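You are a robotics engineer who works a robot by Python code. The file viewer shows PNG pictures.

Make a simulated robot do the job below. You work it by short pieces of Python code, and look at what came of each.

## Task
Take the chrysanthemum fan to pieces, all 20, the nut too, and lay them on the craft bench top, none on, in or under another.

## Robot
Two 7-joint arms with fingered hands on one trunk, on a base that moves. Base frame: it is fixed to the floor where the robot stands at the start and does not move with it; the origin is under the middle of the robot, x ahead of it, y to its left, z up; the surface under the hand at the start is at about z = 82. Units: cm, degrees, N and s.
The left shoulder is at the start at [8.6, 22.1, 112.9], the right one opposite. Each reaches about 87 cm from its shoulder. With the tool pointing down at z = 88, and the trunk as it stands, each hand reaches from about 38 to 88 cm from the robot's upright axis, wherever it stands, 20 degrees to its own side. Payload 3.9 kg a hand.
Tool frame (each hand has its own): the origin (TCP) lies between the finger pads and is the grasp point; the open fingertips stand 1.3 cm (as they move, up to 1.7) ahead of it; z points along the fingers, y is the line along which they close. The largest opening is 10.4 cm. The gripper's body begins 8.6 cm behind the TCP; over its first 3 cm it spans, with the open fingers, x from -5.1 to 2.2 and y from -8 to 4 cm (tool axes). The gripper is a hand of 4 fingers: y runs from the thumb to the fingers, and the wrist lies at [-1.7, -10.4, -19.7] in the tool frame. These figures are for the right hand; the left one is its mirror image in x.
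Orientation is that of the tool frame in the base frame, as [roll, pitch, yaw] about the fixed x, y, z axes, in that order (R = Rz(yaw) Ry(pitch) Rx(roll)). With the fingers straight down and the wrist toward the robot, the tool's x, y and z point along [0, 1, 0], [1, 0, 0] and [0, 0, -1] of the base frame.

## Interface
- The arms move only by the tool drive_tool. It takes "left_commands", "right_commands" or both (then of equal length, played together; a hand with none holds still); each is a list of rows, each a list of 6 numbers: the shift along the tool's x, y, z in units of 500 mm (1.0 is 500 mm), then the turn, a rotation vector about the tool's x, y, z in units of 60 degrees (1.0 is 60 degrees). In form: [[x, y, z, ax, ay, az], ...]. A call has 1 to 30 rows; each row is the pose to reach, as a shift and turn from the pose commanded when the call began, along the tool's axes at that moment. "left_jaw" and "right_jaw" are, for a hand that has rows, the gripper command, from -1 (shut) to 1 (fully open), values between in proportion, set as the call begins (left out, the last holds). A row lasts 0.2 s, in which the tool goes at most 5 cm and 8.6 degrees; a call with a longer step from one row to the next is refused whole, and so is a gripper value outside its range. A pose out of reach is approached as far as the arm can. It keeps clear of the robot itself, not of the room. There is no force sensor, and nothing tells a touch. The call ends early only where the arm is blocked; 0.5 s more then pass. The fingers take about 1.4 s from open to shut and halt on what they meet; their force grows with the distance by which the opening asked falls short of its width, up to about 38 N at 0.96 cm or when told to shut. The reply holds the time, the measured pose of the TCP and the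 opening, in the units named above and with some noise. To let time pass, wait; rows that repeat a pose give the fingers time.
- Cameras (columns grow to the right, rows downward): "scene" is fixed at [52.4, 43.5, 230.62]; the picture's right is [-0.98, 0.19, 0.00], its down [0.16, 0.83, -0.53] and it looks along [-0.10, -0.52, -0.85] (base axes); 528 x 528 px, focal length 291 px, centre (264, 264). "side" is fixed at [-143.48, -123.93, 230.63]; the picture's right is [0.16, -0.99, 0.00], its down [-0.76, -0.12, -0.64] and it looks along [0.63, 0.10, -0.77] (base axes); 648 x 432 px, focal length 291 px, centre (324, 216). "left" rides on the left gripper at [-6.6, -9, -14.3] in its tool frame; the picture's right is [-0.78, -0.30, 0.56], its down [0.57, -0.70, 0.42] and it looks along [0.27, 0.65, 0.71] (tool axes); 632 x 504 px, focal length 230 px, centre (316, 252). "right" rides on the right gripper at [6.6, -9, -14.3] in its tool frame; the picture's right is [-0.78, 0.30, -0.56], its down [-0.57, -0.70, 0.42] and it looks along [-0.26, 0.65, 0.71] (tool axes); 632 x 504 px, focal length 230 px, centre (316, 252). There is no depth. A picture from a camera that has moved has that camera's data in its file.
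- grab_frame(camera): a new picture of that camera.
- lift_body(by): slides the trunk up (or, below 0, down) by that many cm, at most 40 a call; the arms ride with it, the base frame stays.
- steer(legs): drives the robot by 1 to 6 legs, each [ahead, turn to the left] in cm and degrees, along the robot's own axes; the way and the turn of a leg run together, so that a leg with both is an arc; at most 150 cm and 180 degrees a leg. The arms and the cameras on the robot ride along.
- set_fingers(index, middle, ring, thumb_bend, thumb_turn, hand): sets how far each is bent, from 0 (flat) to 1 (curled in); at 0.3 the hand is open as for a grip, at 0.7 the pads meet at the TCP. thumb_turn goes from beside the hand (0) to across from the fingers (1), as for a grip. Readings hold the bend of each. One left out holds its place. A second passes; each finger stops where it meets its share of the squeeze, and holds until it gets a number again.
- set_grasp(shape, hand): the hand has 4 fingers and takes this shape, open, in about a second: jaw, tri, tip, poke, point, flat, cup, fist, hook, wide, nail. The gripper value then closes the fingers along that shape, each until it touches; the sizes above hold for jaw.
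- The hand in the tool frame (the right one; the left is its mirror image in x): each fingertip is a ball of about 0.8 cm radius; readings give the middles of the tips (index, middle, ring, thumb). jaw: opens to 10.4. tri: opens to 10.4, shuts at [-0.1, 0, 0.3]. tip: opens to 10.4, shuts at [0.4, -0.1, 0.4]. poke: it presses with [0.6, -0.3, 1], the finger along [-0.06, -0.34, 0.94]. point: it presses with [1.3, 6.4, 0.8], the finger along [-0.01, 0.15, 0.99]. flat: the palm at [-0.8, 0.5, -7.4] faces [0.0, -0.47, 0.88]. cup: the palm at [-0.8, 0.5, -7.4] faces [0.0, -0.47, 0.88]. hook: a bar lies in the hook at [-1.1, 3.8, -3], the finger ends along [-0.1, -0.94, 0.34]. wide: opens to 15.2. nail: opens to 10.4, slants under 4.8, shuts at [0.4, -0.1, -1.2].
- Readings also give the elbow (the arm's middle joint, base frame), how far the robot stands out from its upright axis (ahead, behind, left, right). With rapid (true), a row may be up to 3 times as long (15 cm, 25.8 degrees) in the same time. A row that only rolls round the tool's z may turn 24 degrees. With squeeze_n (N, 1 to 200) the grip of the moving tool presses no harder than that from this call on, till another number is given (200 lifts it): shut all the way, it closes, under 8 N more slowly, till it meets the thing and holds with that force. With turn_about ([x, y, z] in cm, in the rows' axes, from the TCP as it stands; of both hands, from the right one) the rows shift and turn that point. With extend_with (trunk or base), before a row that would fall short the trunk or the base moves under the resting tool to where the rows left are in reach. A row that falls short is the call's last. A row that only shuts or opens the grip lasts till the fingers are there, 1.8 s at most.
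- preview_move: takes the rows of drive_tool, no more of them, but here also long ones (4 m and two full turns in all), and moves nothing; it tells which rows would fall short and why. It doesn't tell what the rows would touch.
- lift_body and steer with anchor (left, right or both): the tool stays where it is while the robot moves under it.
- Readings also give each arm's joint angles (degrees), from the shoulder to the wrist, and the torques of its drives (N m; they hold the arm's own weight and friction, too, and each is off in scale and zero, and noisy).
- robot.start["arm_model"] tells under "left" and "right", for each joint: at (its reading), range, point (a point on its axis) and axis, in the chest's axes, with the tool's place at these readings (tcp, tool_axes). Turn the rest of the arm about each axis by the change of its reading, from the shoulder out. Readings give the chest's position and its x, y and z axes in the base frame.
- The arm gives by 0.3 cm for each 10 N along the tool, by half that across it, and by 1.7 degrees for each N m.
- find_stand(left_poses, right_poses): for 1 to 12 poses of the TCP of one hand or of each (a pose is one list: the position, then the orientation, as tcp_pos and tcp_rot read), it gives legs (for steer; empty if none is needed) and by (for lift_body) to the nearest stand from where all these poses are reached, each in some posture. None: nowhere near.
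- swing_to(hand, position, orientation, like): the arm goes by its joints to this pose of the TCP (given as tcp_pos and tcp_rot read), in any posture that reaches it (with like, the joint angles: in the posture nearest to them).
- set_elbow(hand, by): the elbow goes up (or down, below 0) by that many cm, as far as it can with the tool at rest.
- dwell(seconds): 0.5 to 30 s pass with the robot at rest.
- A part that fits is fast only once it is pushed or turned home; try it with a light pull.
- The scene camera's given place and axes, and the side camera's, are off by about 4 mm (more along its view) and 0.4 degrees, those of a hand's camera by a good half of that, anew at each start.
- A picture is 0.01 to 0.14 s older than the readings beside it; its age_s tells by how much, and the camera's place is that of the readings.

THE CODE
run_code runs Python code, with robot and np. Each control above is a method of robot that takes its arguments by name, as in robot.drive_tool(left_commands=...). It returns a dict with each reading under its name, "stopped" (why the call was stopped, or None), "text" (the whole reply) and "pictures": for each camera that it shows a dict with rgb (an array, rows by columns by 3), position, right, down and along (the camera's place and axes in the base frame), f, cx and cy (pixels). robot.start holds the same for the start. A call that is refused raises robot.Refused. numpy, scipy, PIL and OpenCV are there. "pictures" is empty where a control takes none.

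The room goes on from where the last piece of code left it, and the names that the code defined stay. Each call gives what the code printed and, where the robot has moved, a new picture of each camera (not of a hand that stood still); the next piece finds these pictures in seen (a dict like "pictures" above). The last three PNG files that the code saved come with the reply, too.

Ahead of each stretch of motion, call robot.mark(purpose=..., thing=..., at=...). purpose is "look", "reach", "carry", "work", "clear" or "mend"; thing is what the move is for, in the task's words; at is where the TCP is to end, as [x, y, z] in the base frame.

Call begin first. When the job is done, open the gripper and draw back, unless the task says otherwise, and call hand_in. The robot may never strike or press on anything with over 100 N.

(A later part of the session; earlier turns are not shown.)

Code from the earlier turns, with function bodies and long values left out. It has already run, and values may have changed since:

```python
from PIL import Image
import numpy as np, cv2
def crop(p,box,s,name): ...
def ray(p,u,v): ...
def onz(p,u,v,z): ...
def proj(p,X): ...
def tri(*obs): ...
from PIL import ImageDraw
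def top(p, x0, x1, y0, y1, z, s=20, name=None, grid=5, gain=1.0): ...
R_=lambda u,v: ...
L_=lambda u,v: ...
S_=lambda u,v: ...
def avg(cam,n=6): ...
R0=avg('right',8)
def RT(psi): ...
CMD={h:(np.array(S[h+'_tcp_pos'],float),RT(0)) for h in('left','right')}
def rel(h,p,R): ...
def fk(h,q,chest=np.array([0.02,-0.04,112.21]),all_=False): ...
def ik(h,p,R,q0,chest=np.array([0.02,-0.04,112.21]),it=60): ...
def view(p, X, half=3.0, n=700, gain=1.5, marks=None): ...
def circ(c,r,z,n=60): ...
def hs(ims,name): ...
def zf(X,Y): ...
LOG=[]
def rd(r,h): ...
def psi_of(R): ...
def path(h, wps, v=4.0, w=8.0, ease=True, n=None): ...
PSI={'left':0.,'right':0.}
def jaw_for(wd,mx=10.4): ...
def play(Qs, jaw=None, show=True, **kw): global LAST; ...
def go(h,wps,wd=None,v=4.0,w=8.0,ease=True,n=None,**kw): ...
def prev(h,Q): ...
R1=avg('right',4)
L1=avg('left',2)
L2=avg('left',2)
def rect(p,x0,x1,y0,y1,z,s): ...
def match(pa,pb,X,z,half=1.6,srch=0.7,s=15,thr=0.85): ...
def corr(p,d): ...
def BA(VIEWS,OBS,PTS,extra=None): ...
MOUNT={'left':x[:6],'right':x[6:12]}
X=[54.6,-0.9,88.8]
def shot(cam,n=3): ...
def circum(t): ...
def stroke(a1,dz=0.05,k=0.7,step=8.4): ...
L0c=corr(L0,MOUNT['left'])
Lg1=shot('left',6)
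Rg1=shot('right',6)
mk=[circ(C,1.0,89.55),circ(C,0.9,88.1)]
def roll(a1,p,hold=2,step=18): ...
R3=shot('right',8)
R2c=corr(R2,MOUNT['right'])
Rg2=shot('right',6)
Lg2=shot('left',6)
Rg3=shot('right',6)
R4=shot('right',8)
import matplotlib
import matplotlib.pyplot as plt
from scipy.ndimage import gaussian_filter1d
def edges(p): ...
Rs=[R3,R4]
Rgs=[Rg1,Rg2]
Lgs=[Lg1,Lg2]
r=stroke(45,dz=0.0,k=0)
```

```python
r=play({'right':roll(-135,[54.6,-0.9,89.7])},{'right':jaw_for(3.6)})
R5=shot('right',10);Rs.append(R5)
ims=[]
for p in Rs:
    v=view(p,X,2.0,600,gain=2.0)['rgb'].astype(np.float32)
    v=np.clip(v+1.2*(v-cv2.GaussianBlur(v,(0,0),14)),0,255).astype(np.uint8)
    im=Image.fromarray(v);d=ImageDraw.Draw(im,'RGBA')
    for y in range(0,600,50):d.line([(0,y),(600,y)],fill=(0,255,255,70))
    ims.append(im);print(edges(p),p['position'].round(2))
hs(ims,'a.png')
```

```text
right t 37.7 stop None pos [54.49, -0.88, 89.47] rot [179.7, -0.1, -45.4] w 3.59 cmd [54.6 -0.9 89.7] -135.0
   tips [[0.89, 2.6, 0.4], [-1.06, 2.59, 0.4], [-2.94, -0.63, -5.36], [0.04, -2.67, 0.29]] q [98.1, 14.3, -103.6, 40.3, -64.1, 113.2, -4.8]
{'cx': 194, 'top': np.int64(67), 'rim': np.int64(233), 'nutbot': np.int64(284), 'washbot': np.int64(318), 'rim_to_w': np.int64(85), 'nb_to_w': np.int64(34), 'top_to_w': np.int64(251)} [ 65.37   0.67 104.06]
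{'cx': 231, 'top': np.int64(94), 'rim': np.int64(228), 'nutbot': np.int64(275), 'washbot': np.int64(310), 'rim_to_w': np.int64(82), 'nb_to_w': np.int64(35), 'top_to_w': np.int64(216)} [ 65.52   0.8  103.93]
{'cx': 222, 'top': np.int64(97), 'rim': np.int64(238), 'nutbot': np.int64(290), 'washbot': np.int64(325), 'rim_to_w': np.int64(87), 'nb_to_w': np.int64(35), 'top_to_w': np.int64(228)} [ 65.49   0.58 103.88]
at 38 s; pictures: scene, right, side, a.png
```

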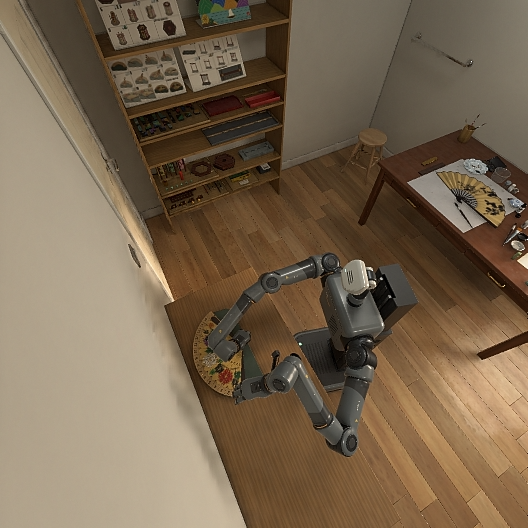

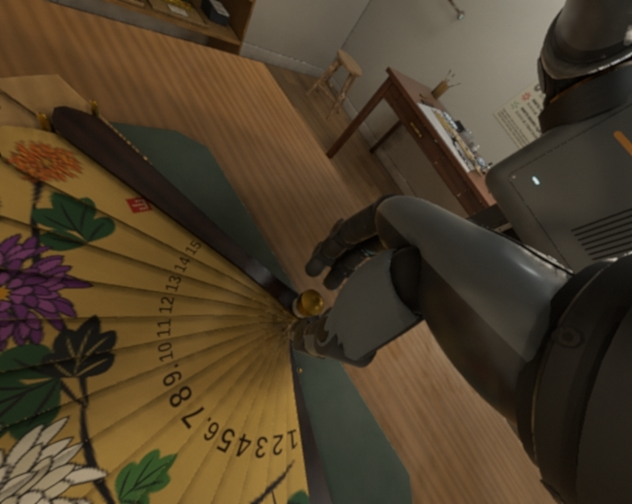

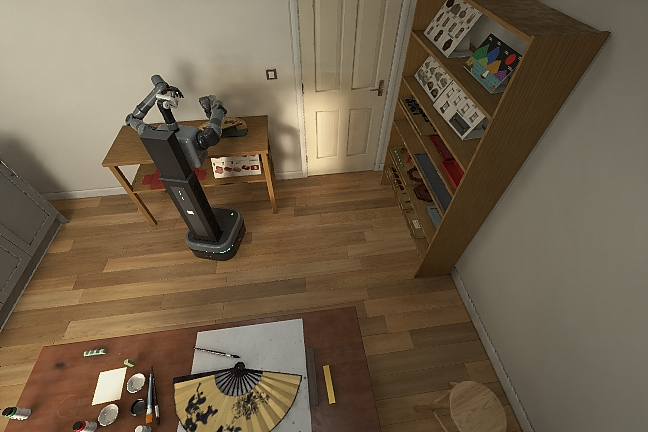

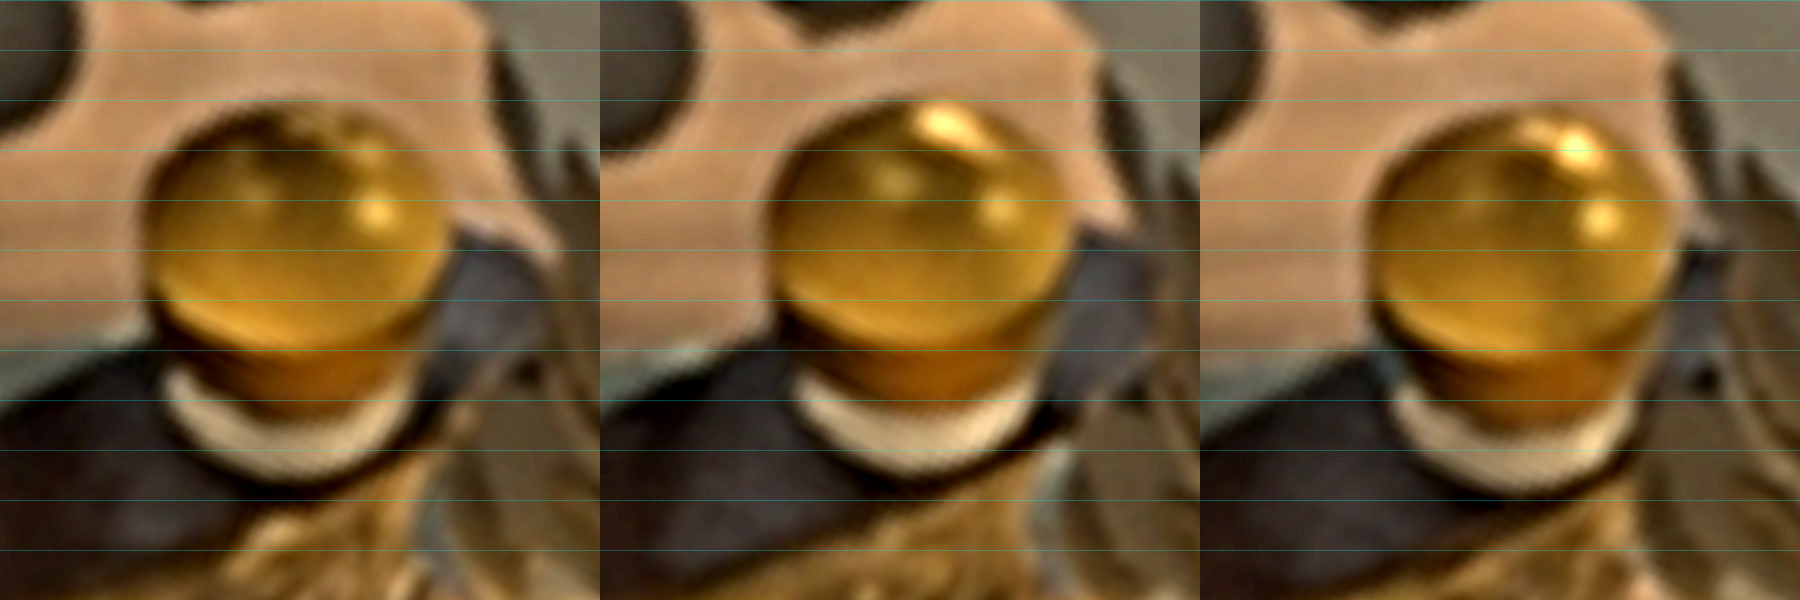

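```python
def f84(X,Y): return np.full_like(np.asarray(X,float),84.0)
ims=[top(p,52,60,-4,23,84.0,50,None,grid=0,gain=2.2) for p in (L0c,Lgs[0],Lgs[1],Lgs[2])]
c=Image.new('RGB',(ims[0].width,ims[0].height*4))
for i,m in enumerate(ims):
    d=ImageDraw.Draw(m,'RGBA')
    for y in range(0,400,50):d.line([(0,y),(1350,y)],fill=(0,255,255,50))
    for x_ in range(0,1350,50):d.line([(x_,0),(x_,400)],fill=(0,255,255,50))
    c.paste(m,(0,i*400))
c.save('a.png')
hs([view(p,[54.3,-1,85.5],5,600,gain=1.9) for p in (Rgs[0],Rg3,Rgs[2])],'b.png')
hs([view(p,[56.5,19,84.3],3,600,gain=1.9) for p in (Rgs[0],Rgs[1],Rgs[2])],'c.png')
for r in LOG: print(r['clock'],r['right_tcp_rot'],r['right_joint torques'],r['right_gripper_width'],r['right_bend'])
```

```text
3.4 [179.9, 0.1, 24.8] [14.92, 6.59, 8.56, -1.51, 0.6, 0.57, 0.12] 4.44 [0.53, 0.52, 0.95, 0.53, 1.0]
5.8 [179.9, 0.0, -45.1] [16.93, 7.89, 5.39, -3.17, 1.12, 0.86, 0.11] 3.85 [0.55, 0.55, 0.95, 0.55, 1.0]
6.8 [179.9, 0.1, -45.0] [16.72, 7.17, 4.96, -3.84, 0.99, 0.86, 0.04] 3.85 [0.55, 0.55, 0.95, 0.55, 1.0]
8.3 [179.9, 0.0, -45.0] [17.33, 8.25, 5.08, -3.72, 1.17, 0.74, 0.11] 1.18 [0.65, 0.67, 0.95, 0.64, 1.0]
13.3 [-179.9, 0.1, 135.1] [14.73, 6.28, 9.17, -3.05, 1.16, -0.71, 0.0] 1.13 [0.67, 0.69, 1.0, 0.64, 1.0]
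16.3 [-179.9, 0.1, -45.0] [16.4, 7.28, 4.87, -3.89, 1.03, 0.85, 0.1] 3.76 [0.56, 0.56, 0.95, 0.55, 1.0]
17.8 [-179.9, 0.1, -45.0] [17.55, 7.18, 5.28, -3.87, 1.15, 0.82, 0.04] 1.25 [0.66, 0.68, 0.95, 0.62, 1.0]
22.9 [179.9, 0.2, 135.0] [14.22, 6.01, 9.03, -2.42, 1.16, -0.75, 0.13] 1.09 [0.67, 0.69, 1.0, 0.64, 1.0]
23.8 [-180.0, 0.2, 135.0] [14.26, 6.25, 8.66, -2.74, 1.22, -0.55, 0.06] 1.1 [0.66, 0.69, 1.0, 0.64, 1.0]
24.7 [-180.0, 0.1, 135.0] [15.15, 5.84, 8.53, -2.5, 1.16, -0.71, 0.15] 1.07 [0.66, 0.69, 1.0, 0.64, 1.0]
28.7 [179.9, -0.1, -45.0] [17.53, 7.71, 4.97, -3.26, 1.13, 0.77, 0.0] 3.6 [0.56, 0.56, 0.95, 0.56, 1.0]
29.4 [179.9, -0.1, -44.9] [17.07, 7.64, 5.02, -3.77, 1.1, 0.88, 0.02] 2.36 [0.61, 0.62, 0.95, 0.61, 1.0]
34.7 [179.9, 0.1, 135.2] [14.59, 5.07, 8.77, -3.11, 1.23, -0.59, 0.06] 1.09 [0.66, 0.68, 1.0, 0.65, 1.0]
37.7 [179.7, -0.1, -45.4] [17.09, 8.45, 5.22, -3.04, 0.98, 0.75, 0.04] 3.59 [0.56, 0.56, 0.95, 0.56, 1.0]
at 38 s; pictures: a.png, b.png, c.png
```

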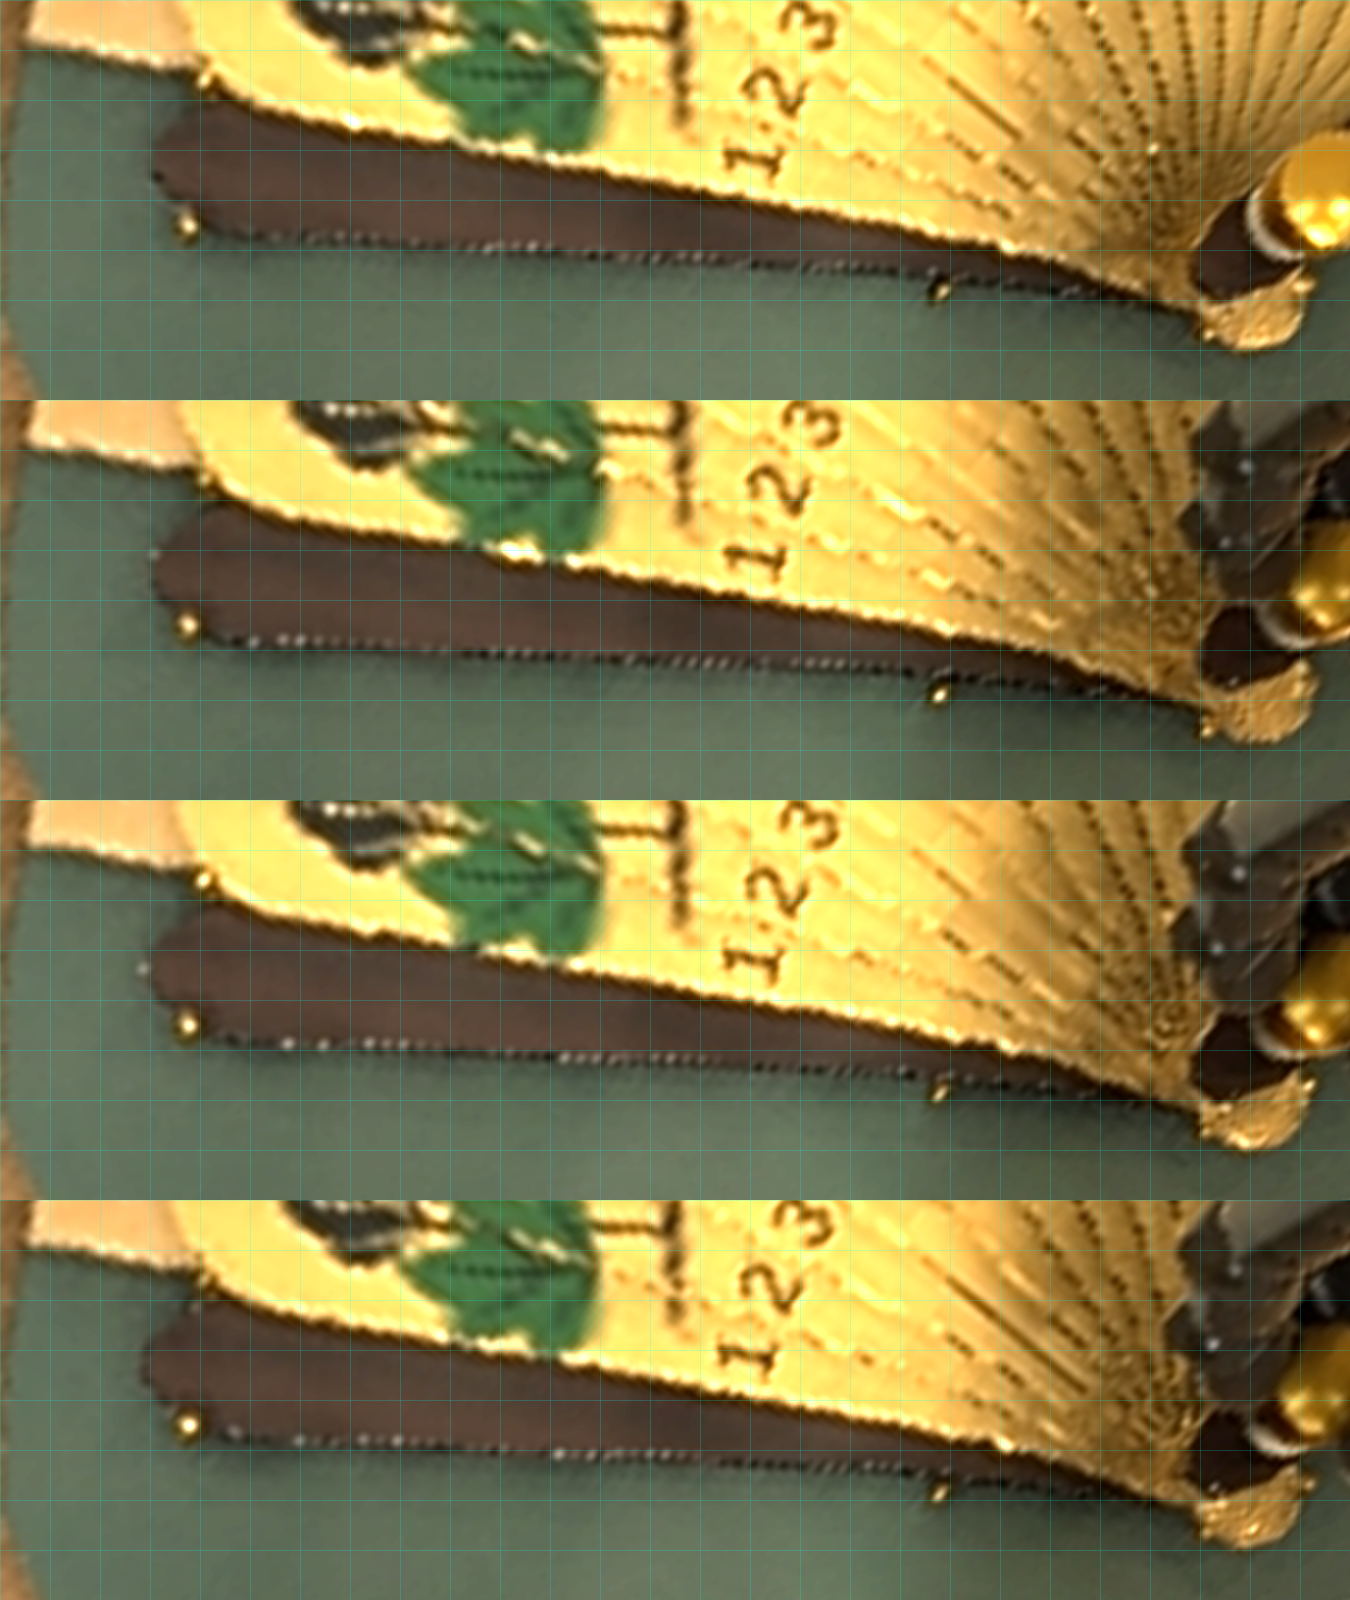

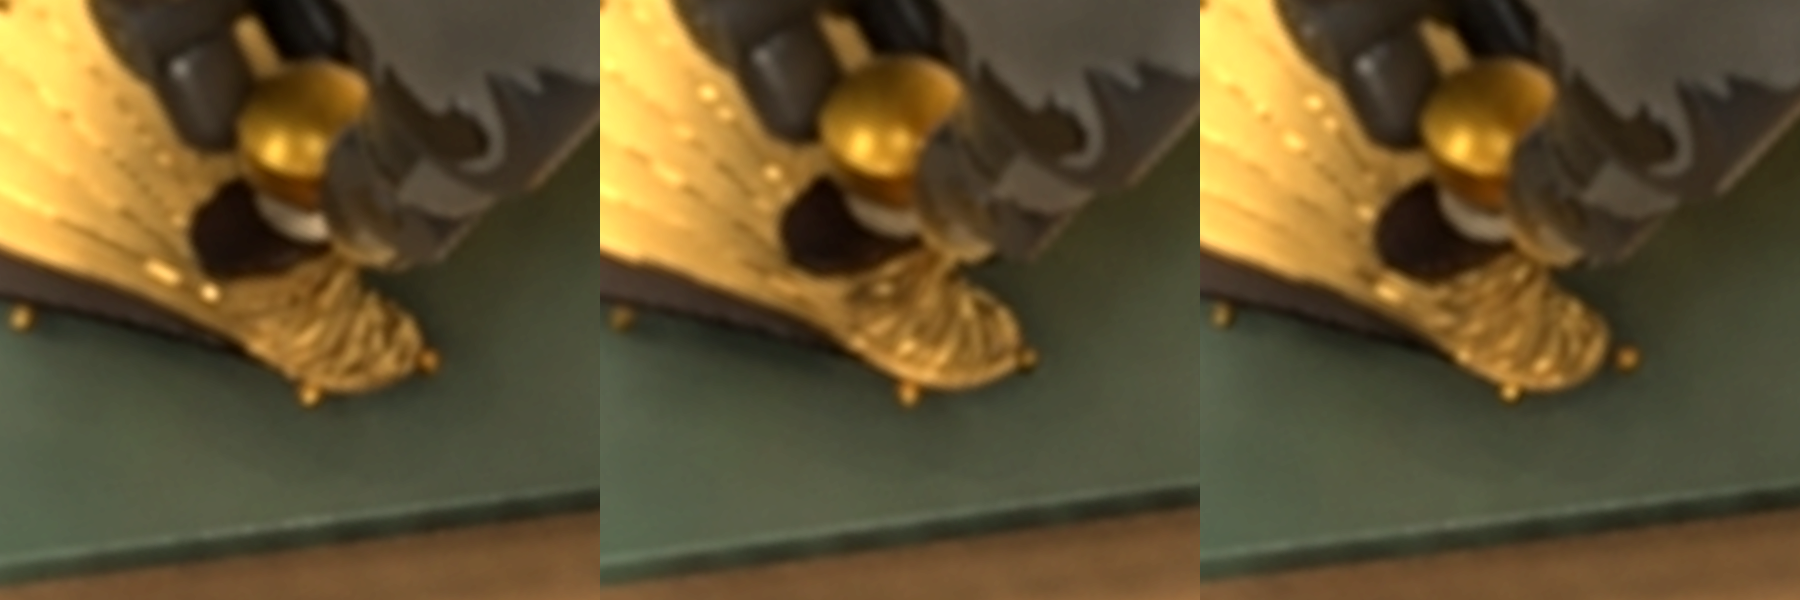

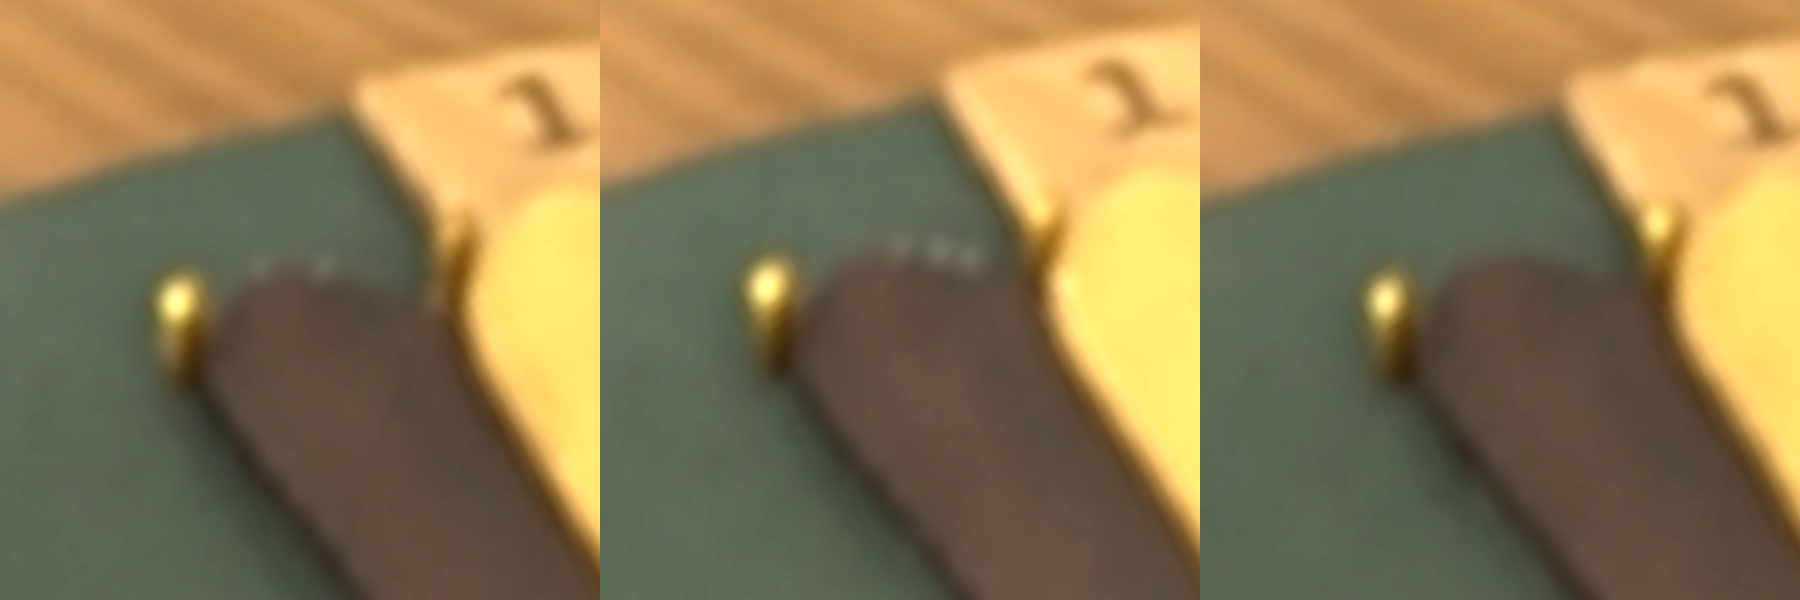

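```python
def deblur(p,s=0.9,it=25):
    im=(p['rgb'].astype(np.float32)/255)**2.2+1e-4;e=im.copy()
    for _ in range(it):
        e*=cv2.GaussianBlur(im/np.maximum(cv2.GaussianBlur(e,(0,0),s),1e-5),(0,0),s)
    q=dict(p);q['rgb']=(np.clip(e,0,1)**(1/2.2)*255).astype(np.float32);return q
R5b=shot('right',20)
hs([view(deblur(p),X,1.8,600,gain=2.0) for p in (R3,R4,R5b)],'a.png')
hs([view(deblur(p),X,1.8,600,gain=1.8) for p in (R2c,corr(R1,MOUNT['right']),corr(R0,MOUNT['right']))],'b.png')
hs([view(p,X,1.8,600,gain=2.0) for p in (L0c,corr(L2,MOUNT['left']),corr(L1,MOUNT['left']))],'c.png')
```

```text
at 38 s; pictures: a.png, b.png, c.png
```

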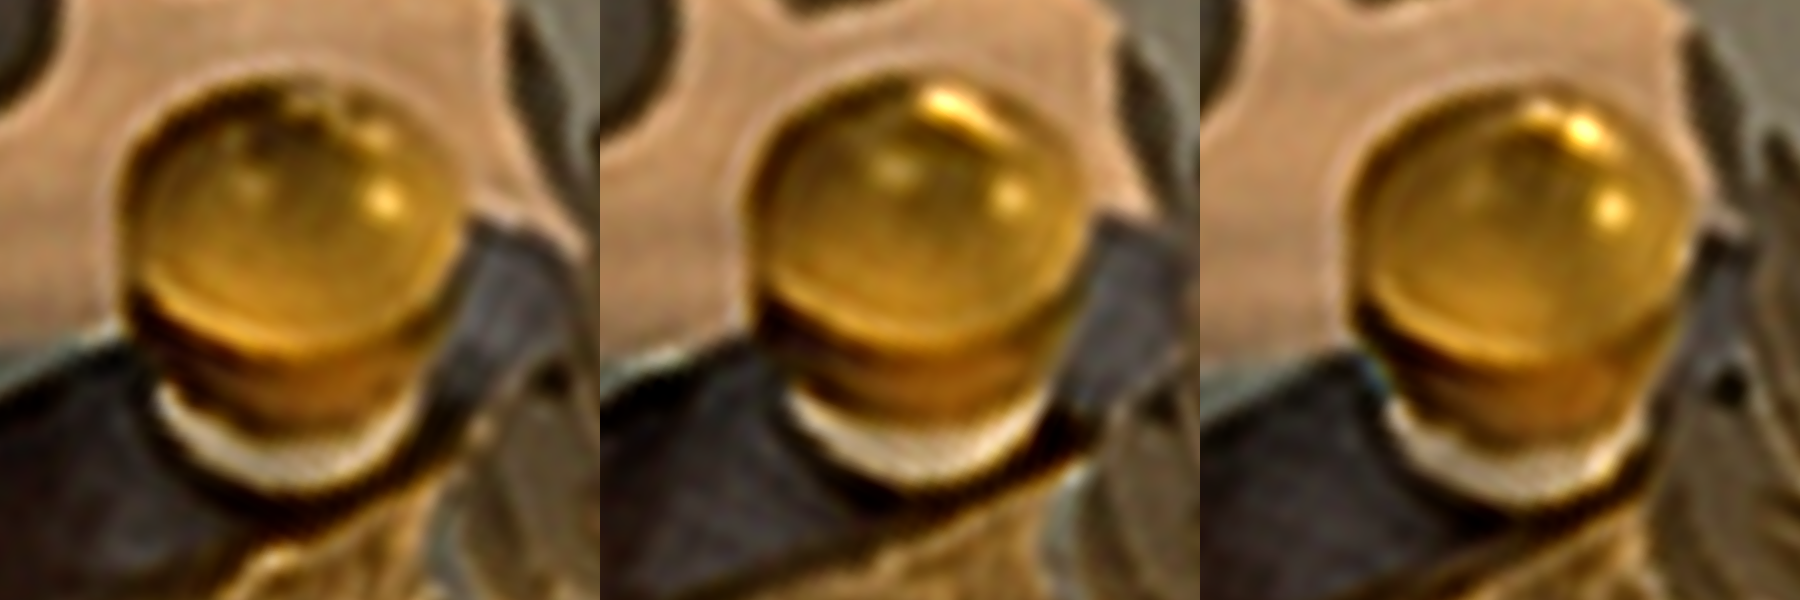

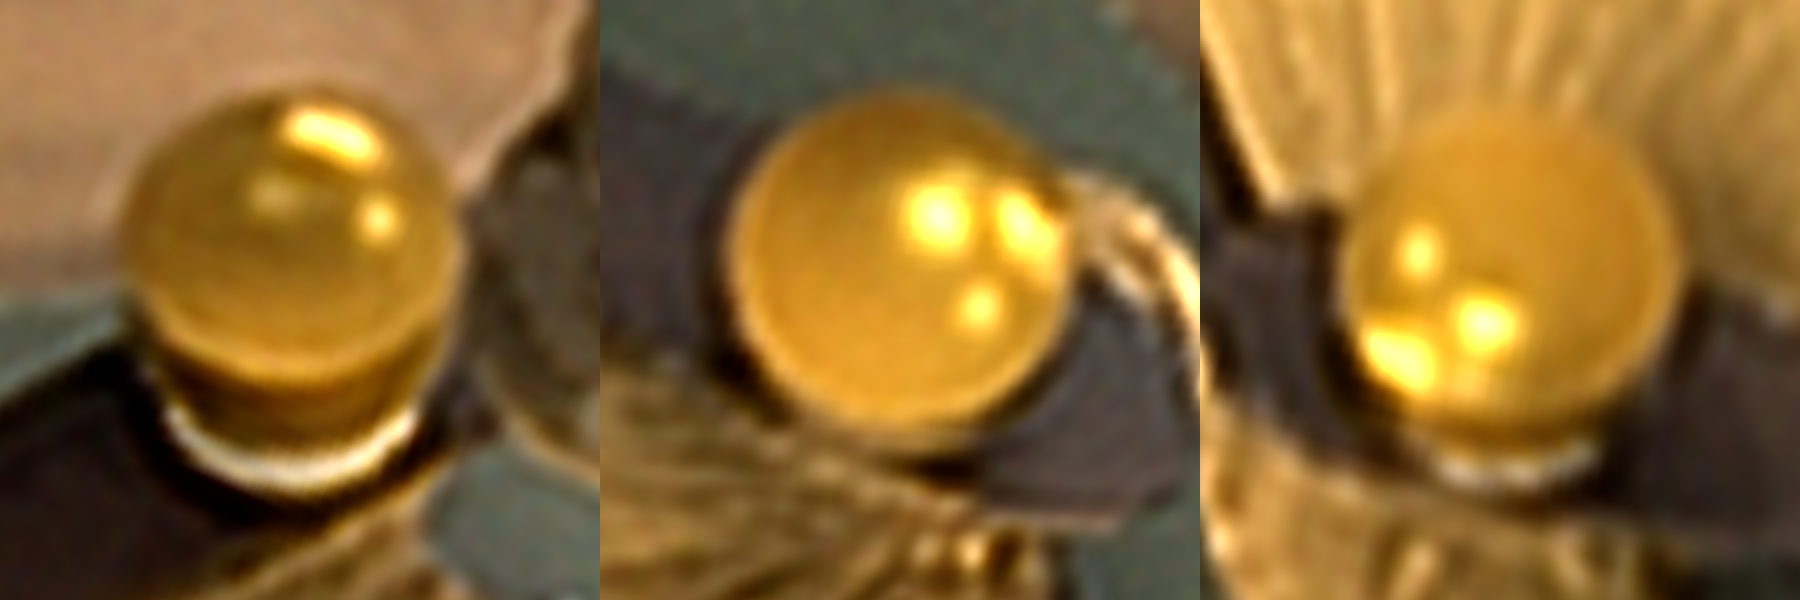

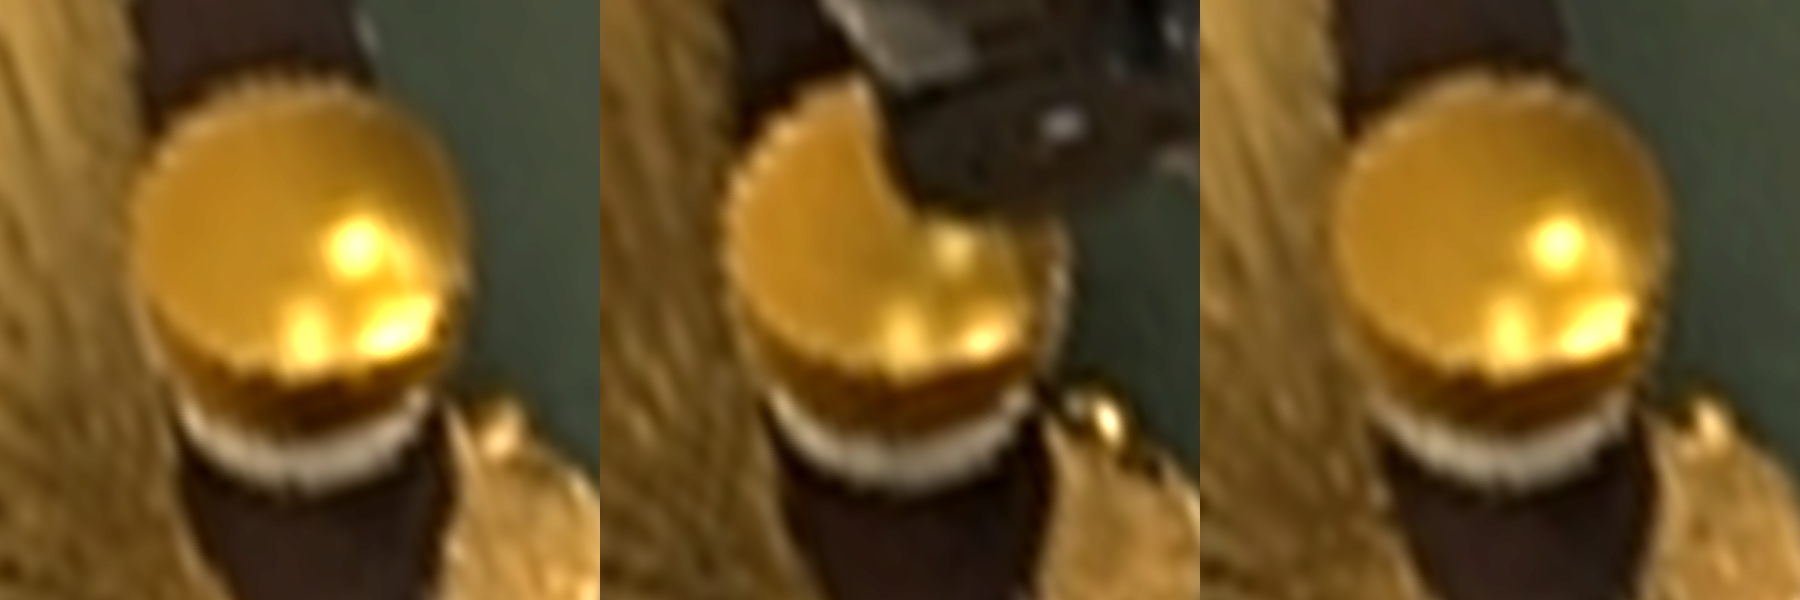

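```python
a=view(Lgs[1],[54,17,84],9,900,gain=1.9);b=view(Rgs[1],[54,17,84],9,900,gain=1.9)
hs([a,b],'a.png')
ims=[]
for z in(83.0,83.5,84.0):
    A=np.array(top(Lgs[1],46,62,-4,25,z,25,None,grid=0,gain=1.9)).astype(float).mean(2)
    B=np.array(top(Rgs[1],46,62,-4,25,z,25,None,grid=0,gain=1.9)).astype(float).mean(2)
    ims.append(np.clip(np.stack([A*1.4,B*1.4,B*1.4],-1),0,255).astype(np.uint8))
Image.fromarray(np.vstack(ims)).resize((1088,1800)).save('b.png')
```

```text
at 38 s; pictures: a.png, b.png
```

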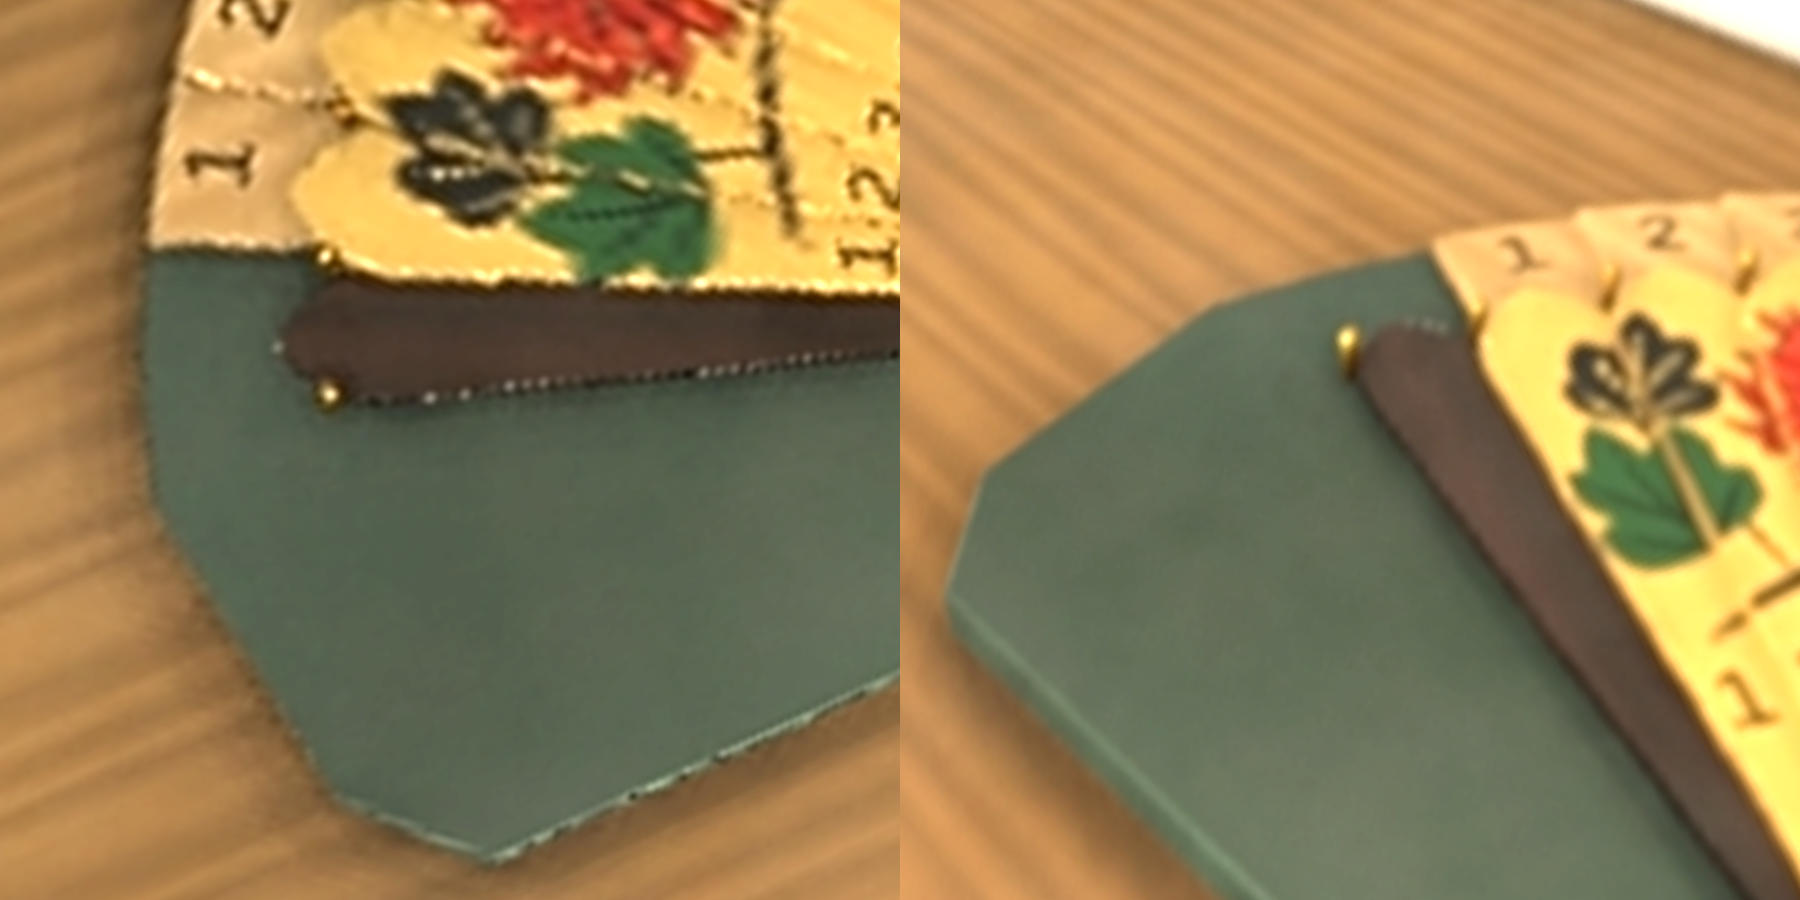

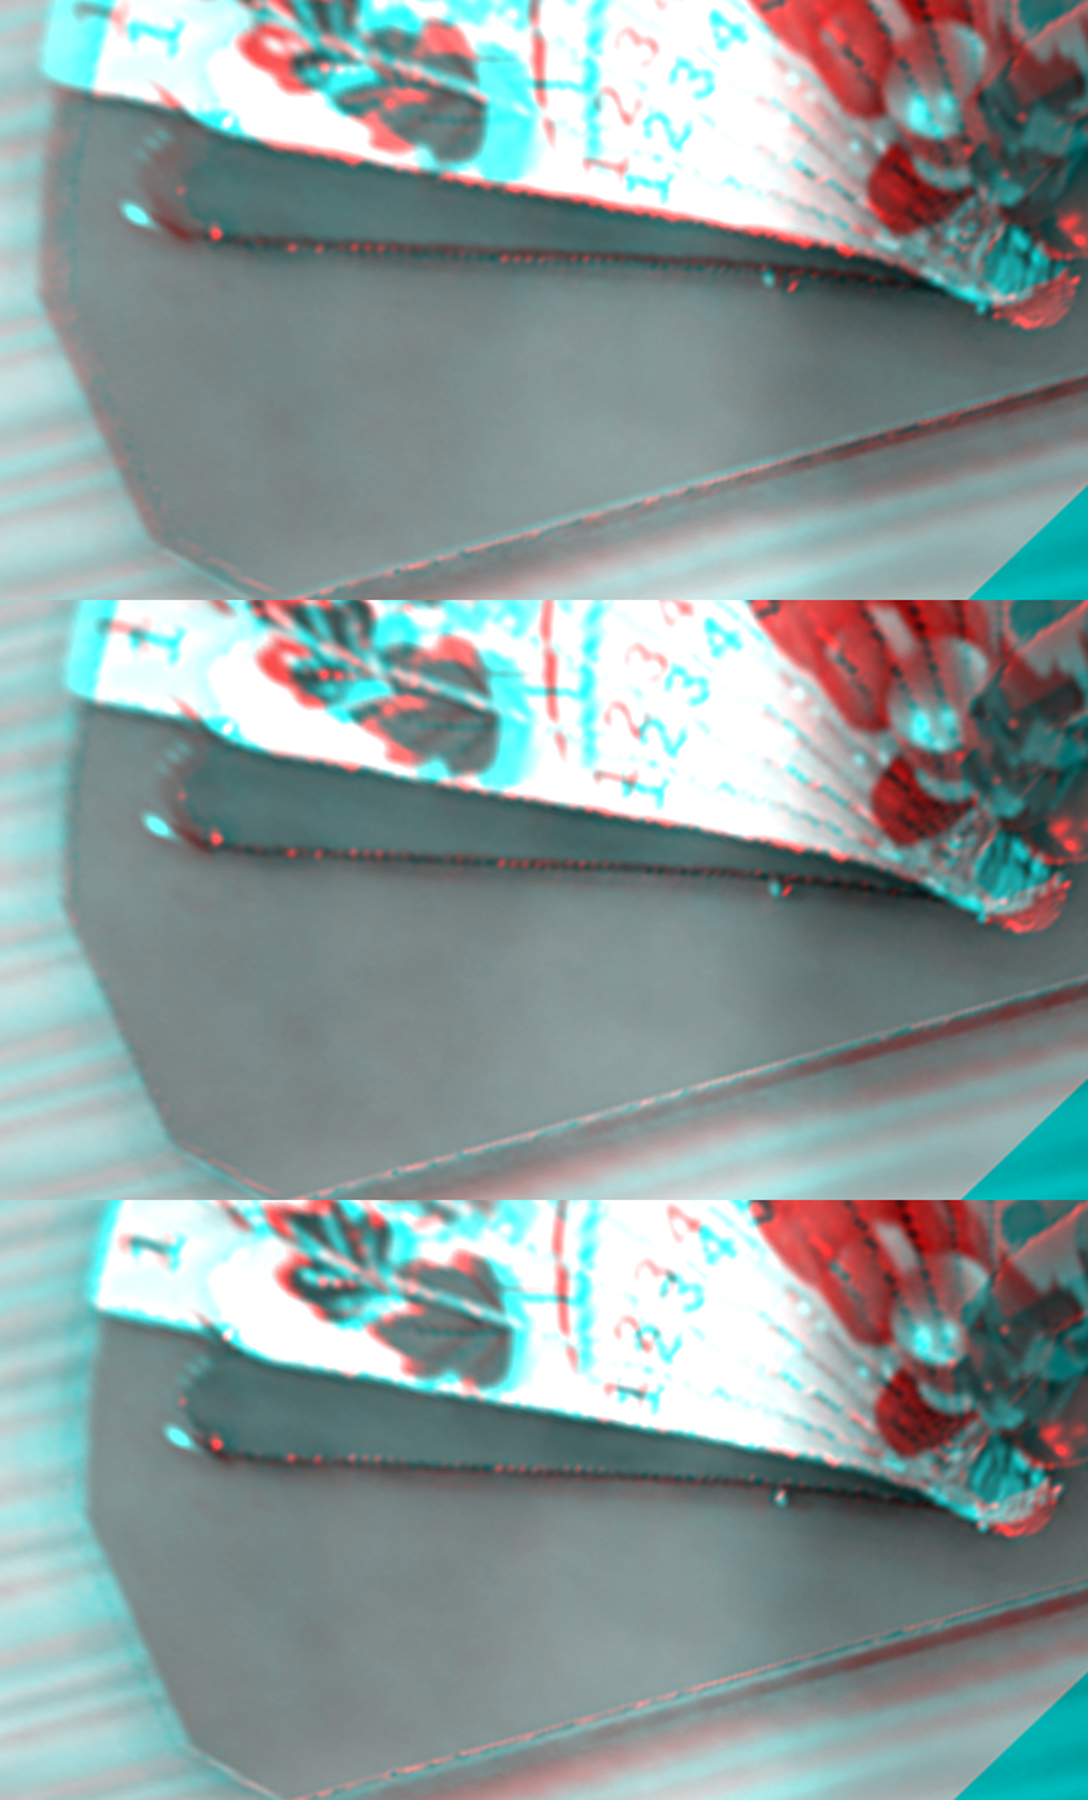

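```python
def grip(h,sq,wd=0,extra=0):
    q=np.r_[CMD[h][0],PSI[h]]
    return play({h:np.array([q]*(1+extra))},{h:jaw_for(wd)},squeeze_n=sq)
r=grip('right',200)
print(circum(r['right_fingertips']),r['right_joint torques'])
Ra=shot('right',4)
r=stroke(-90,dz=0.0,k=0)
print(circum(r['right_fingertips']),r['right_joint torques'])
Rb=shot('right',4);Lb=shot('left',4)
hs([view(Ra,X,2.5,600,gain=2.),view(Rb,X,2.5,600,gain=2.),view(Lb,X,4,600,gain=2.)],'a.png')
hs([top(L0c,46,82,-24,26,zf,18,gain=1.6),top(Lb,46,82,-24,26,zf,18,gain=1.6)],'b.png')
print(r['text'])
```

```text
right t 39.2 stop None pos [54.53, -0.87, 89.43] rot [179.7, 0.1, -45.1] w 1.08 cmd [54.6 -0.9 89.7] -135.0
   tips [[0.83, 1.24, 0.41], [-1.12, 0.99, 0.46], [-2.98, -0.74, -5.7], [0.0, -1.45, 0.22]] q [98.2, 14.3, -103.6, 40.5, -64.2, 113.1, -5.1]
(array([-0.00521239,  0.02465661]), np.float64(1.4746658217007453)) [17.06, 7.48, 4.78, -3.8, 1.14, 0.98, 0.07]
axis [54.6 -0.9 89.7]
right t 41.2 stop None pos [54.52, -0.86, 89.57] rot [179.9, 0.1, 0.1] w 0.73 cmd [54.6 -0.9 89.7] -90.0
   tips [[0.83, 1.24, 0.41], [-1.07, 0.9, 0.3], [-2.94, -0.41, -6.45], [0.02, -1.34, 0.18]] q [106.4, 20.2, -106.7, 63.4, -79.1, 100.5, -33.8]
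(array([0.05990987, 0.06462132]), np.float64(1.4051881905221046)) [16.63, 7.93, 6.21, -4.16, 0.91, 0.98, 0.11]
clock: 41.2
left_tcp_pos: [52.75, 24.76, 113.47]
left_tcp_rot: [180.0, -0.1, 90.0]
left_gripper_width: 10.36
left_shape: jaw
left_bend: [0.3, 0.3, 0.3, 0.3, 0.98]
left_fingertips: [[-1.17, 5.97, 0.3], [1.1, 6.02, 0.36], [3.46, 5.99, 0.04], [0.0, -6.04, 0.1]]
left_joint angles: [48.4, 69.1, -10.2, 125.6, 70.5, -104.1, 50.4]
left_joint torques: [13.03, 7.3, 6.81, -1.35, -1.28, 0.53, -0.09]
left_elbow: [24.43, 46.53, 110.21]
right_tcp_pos: [54.52, -0.86, 89.57]
right_tcp_rot: [179.9, 0.1, 0.1]
right_gripper_width: 0.73
right_shape: tri
right_bend: [0.67, 0.69, 1.0, 0.64, 1.0]
right_fingertips: [[0.83, 1.24, 0.41], [-1.07, 0.9, 0.3], [-2.94, -0.41, -6.45], [0.02, -1.34, 0.18]]
right_joint angles: [106.4, 20.2, -106.7, 63.4, -79.1, 100.5, -33.8]
right_joint torques: [16.63, 7.93, 6.21, -4.16, 0.91, 0.98, 0.11]
right_elbow: [37.03, -18.01, 121.72]
right joints allow a turn about the tool's z of: [230.0, -130.0]
trunk travel left (down, up): [-57.5, 36.5]
robot x, y, heading: [-0.28, -0.12, 0.3]
stands out: [63.1, 23.5, 54.3, 28.5]
chest position: [0.02, -0.11, 112.6]
chest axes: [[1.0, 0.0, -0.0004], [0.0, 1.0, -0.0001], [0.0004, 0.0001, 1.0]]
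at 41 s; pictures: scene, right, side, a.png, b.png
```

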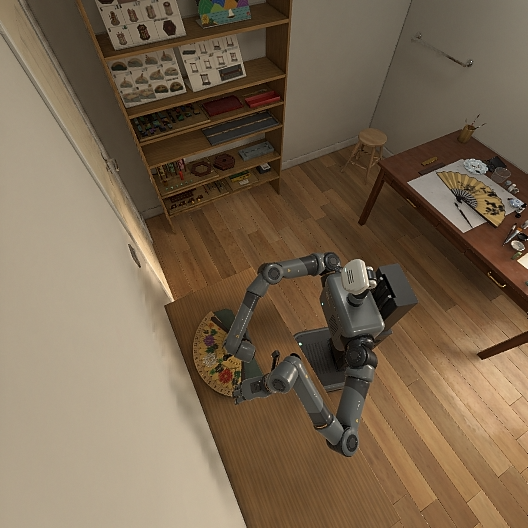

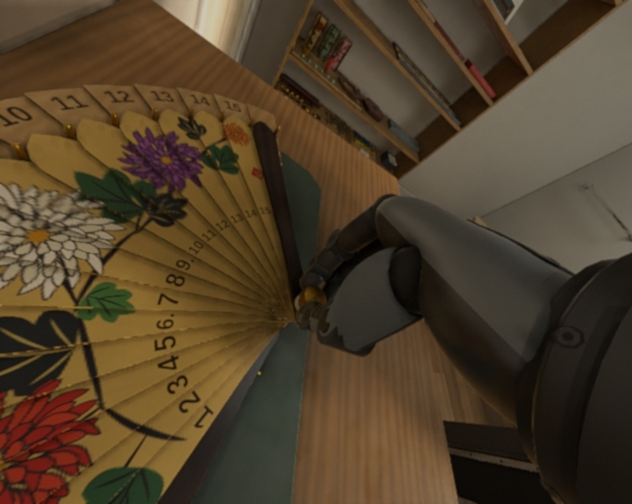

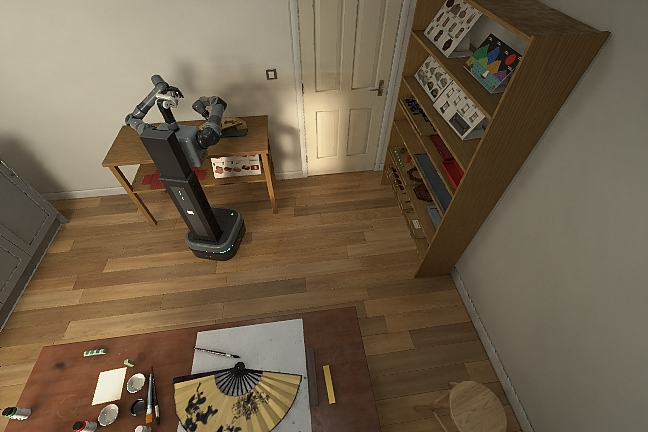

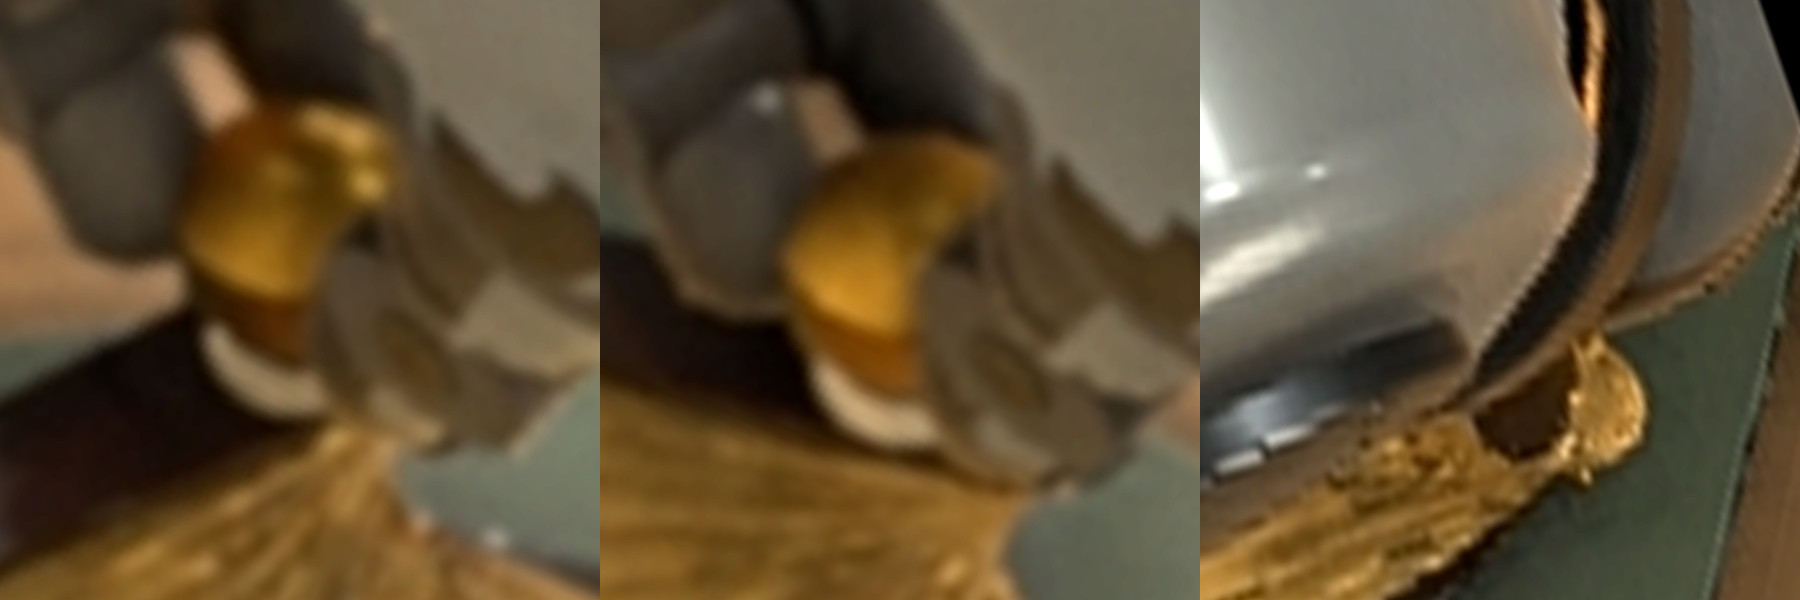

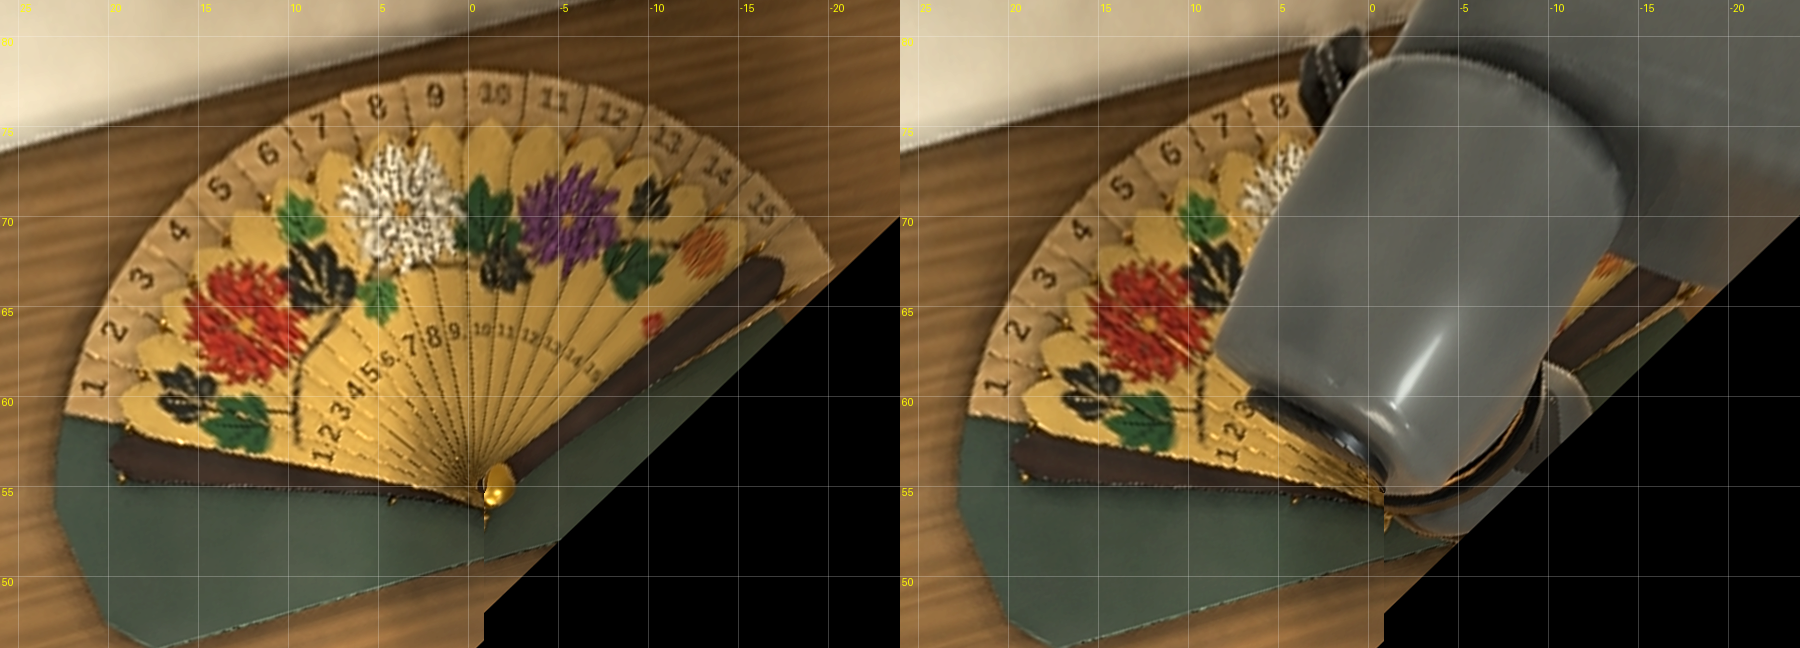

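```python
play_sq=20
off=0
n=17;inc=np.ones(n);inc[0]=inc[-1]=.5;s=np.cumsum(inc)/inc.sum()
r=play({'right':np.array([[54.6,-0.9,89.7,-90+135*t] for t in s])},squeeze_n=20)
print(circum(r['right_fingertips']),r['right_joint torques'])
Rgs.append(shot('right',8));Lgs.append(shot('left',8))
def gridv(p,X,half,n,gain=2.):
    im=Image.fromarray(view(p,X,half,n,gain=gain)['rgb']);d=ImageDraw.Draw(im,'RGBA')
    for y in range(0,n,45):d.line([(0,y),(n,y)],fill=(0,255,255,50));d.line([(y,0),(y,n)],fill=(0,255,255,50))
    return im
hs([gridv(p,X,2.5,450) for p in Lgs],'a.png')
hs([gridv(p,X,2.5,450) for p in Rgs],'b.png')
```

```text
right t 45.1 stop None pos [54.55, -0.86, 89.58] rot [179.9, 0.1, 134.8] w 0.9 cmd [54.6 -0.9 89.7] 45.0
   tips [[0.83, 1.24, 0.41], [-1.07, 0.9, 0.3], [-3.05, -0.42, -6.56], [-0.11, -1.53, 0.19]] q [100.7, 58.0, -104.9, 99.1, -84.0, 30.6, -163.4]
(array([ 0.08044484, -0.0501329 ]), np.float64(1.4920709955594804)) [14.58, 6.1, 8.59, -2.36, 1.17, -0.71, 0.14]
at 45 s; pictures: scene, right, side, a.png, b.png
```

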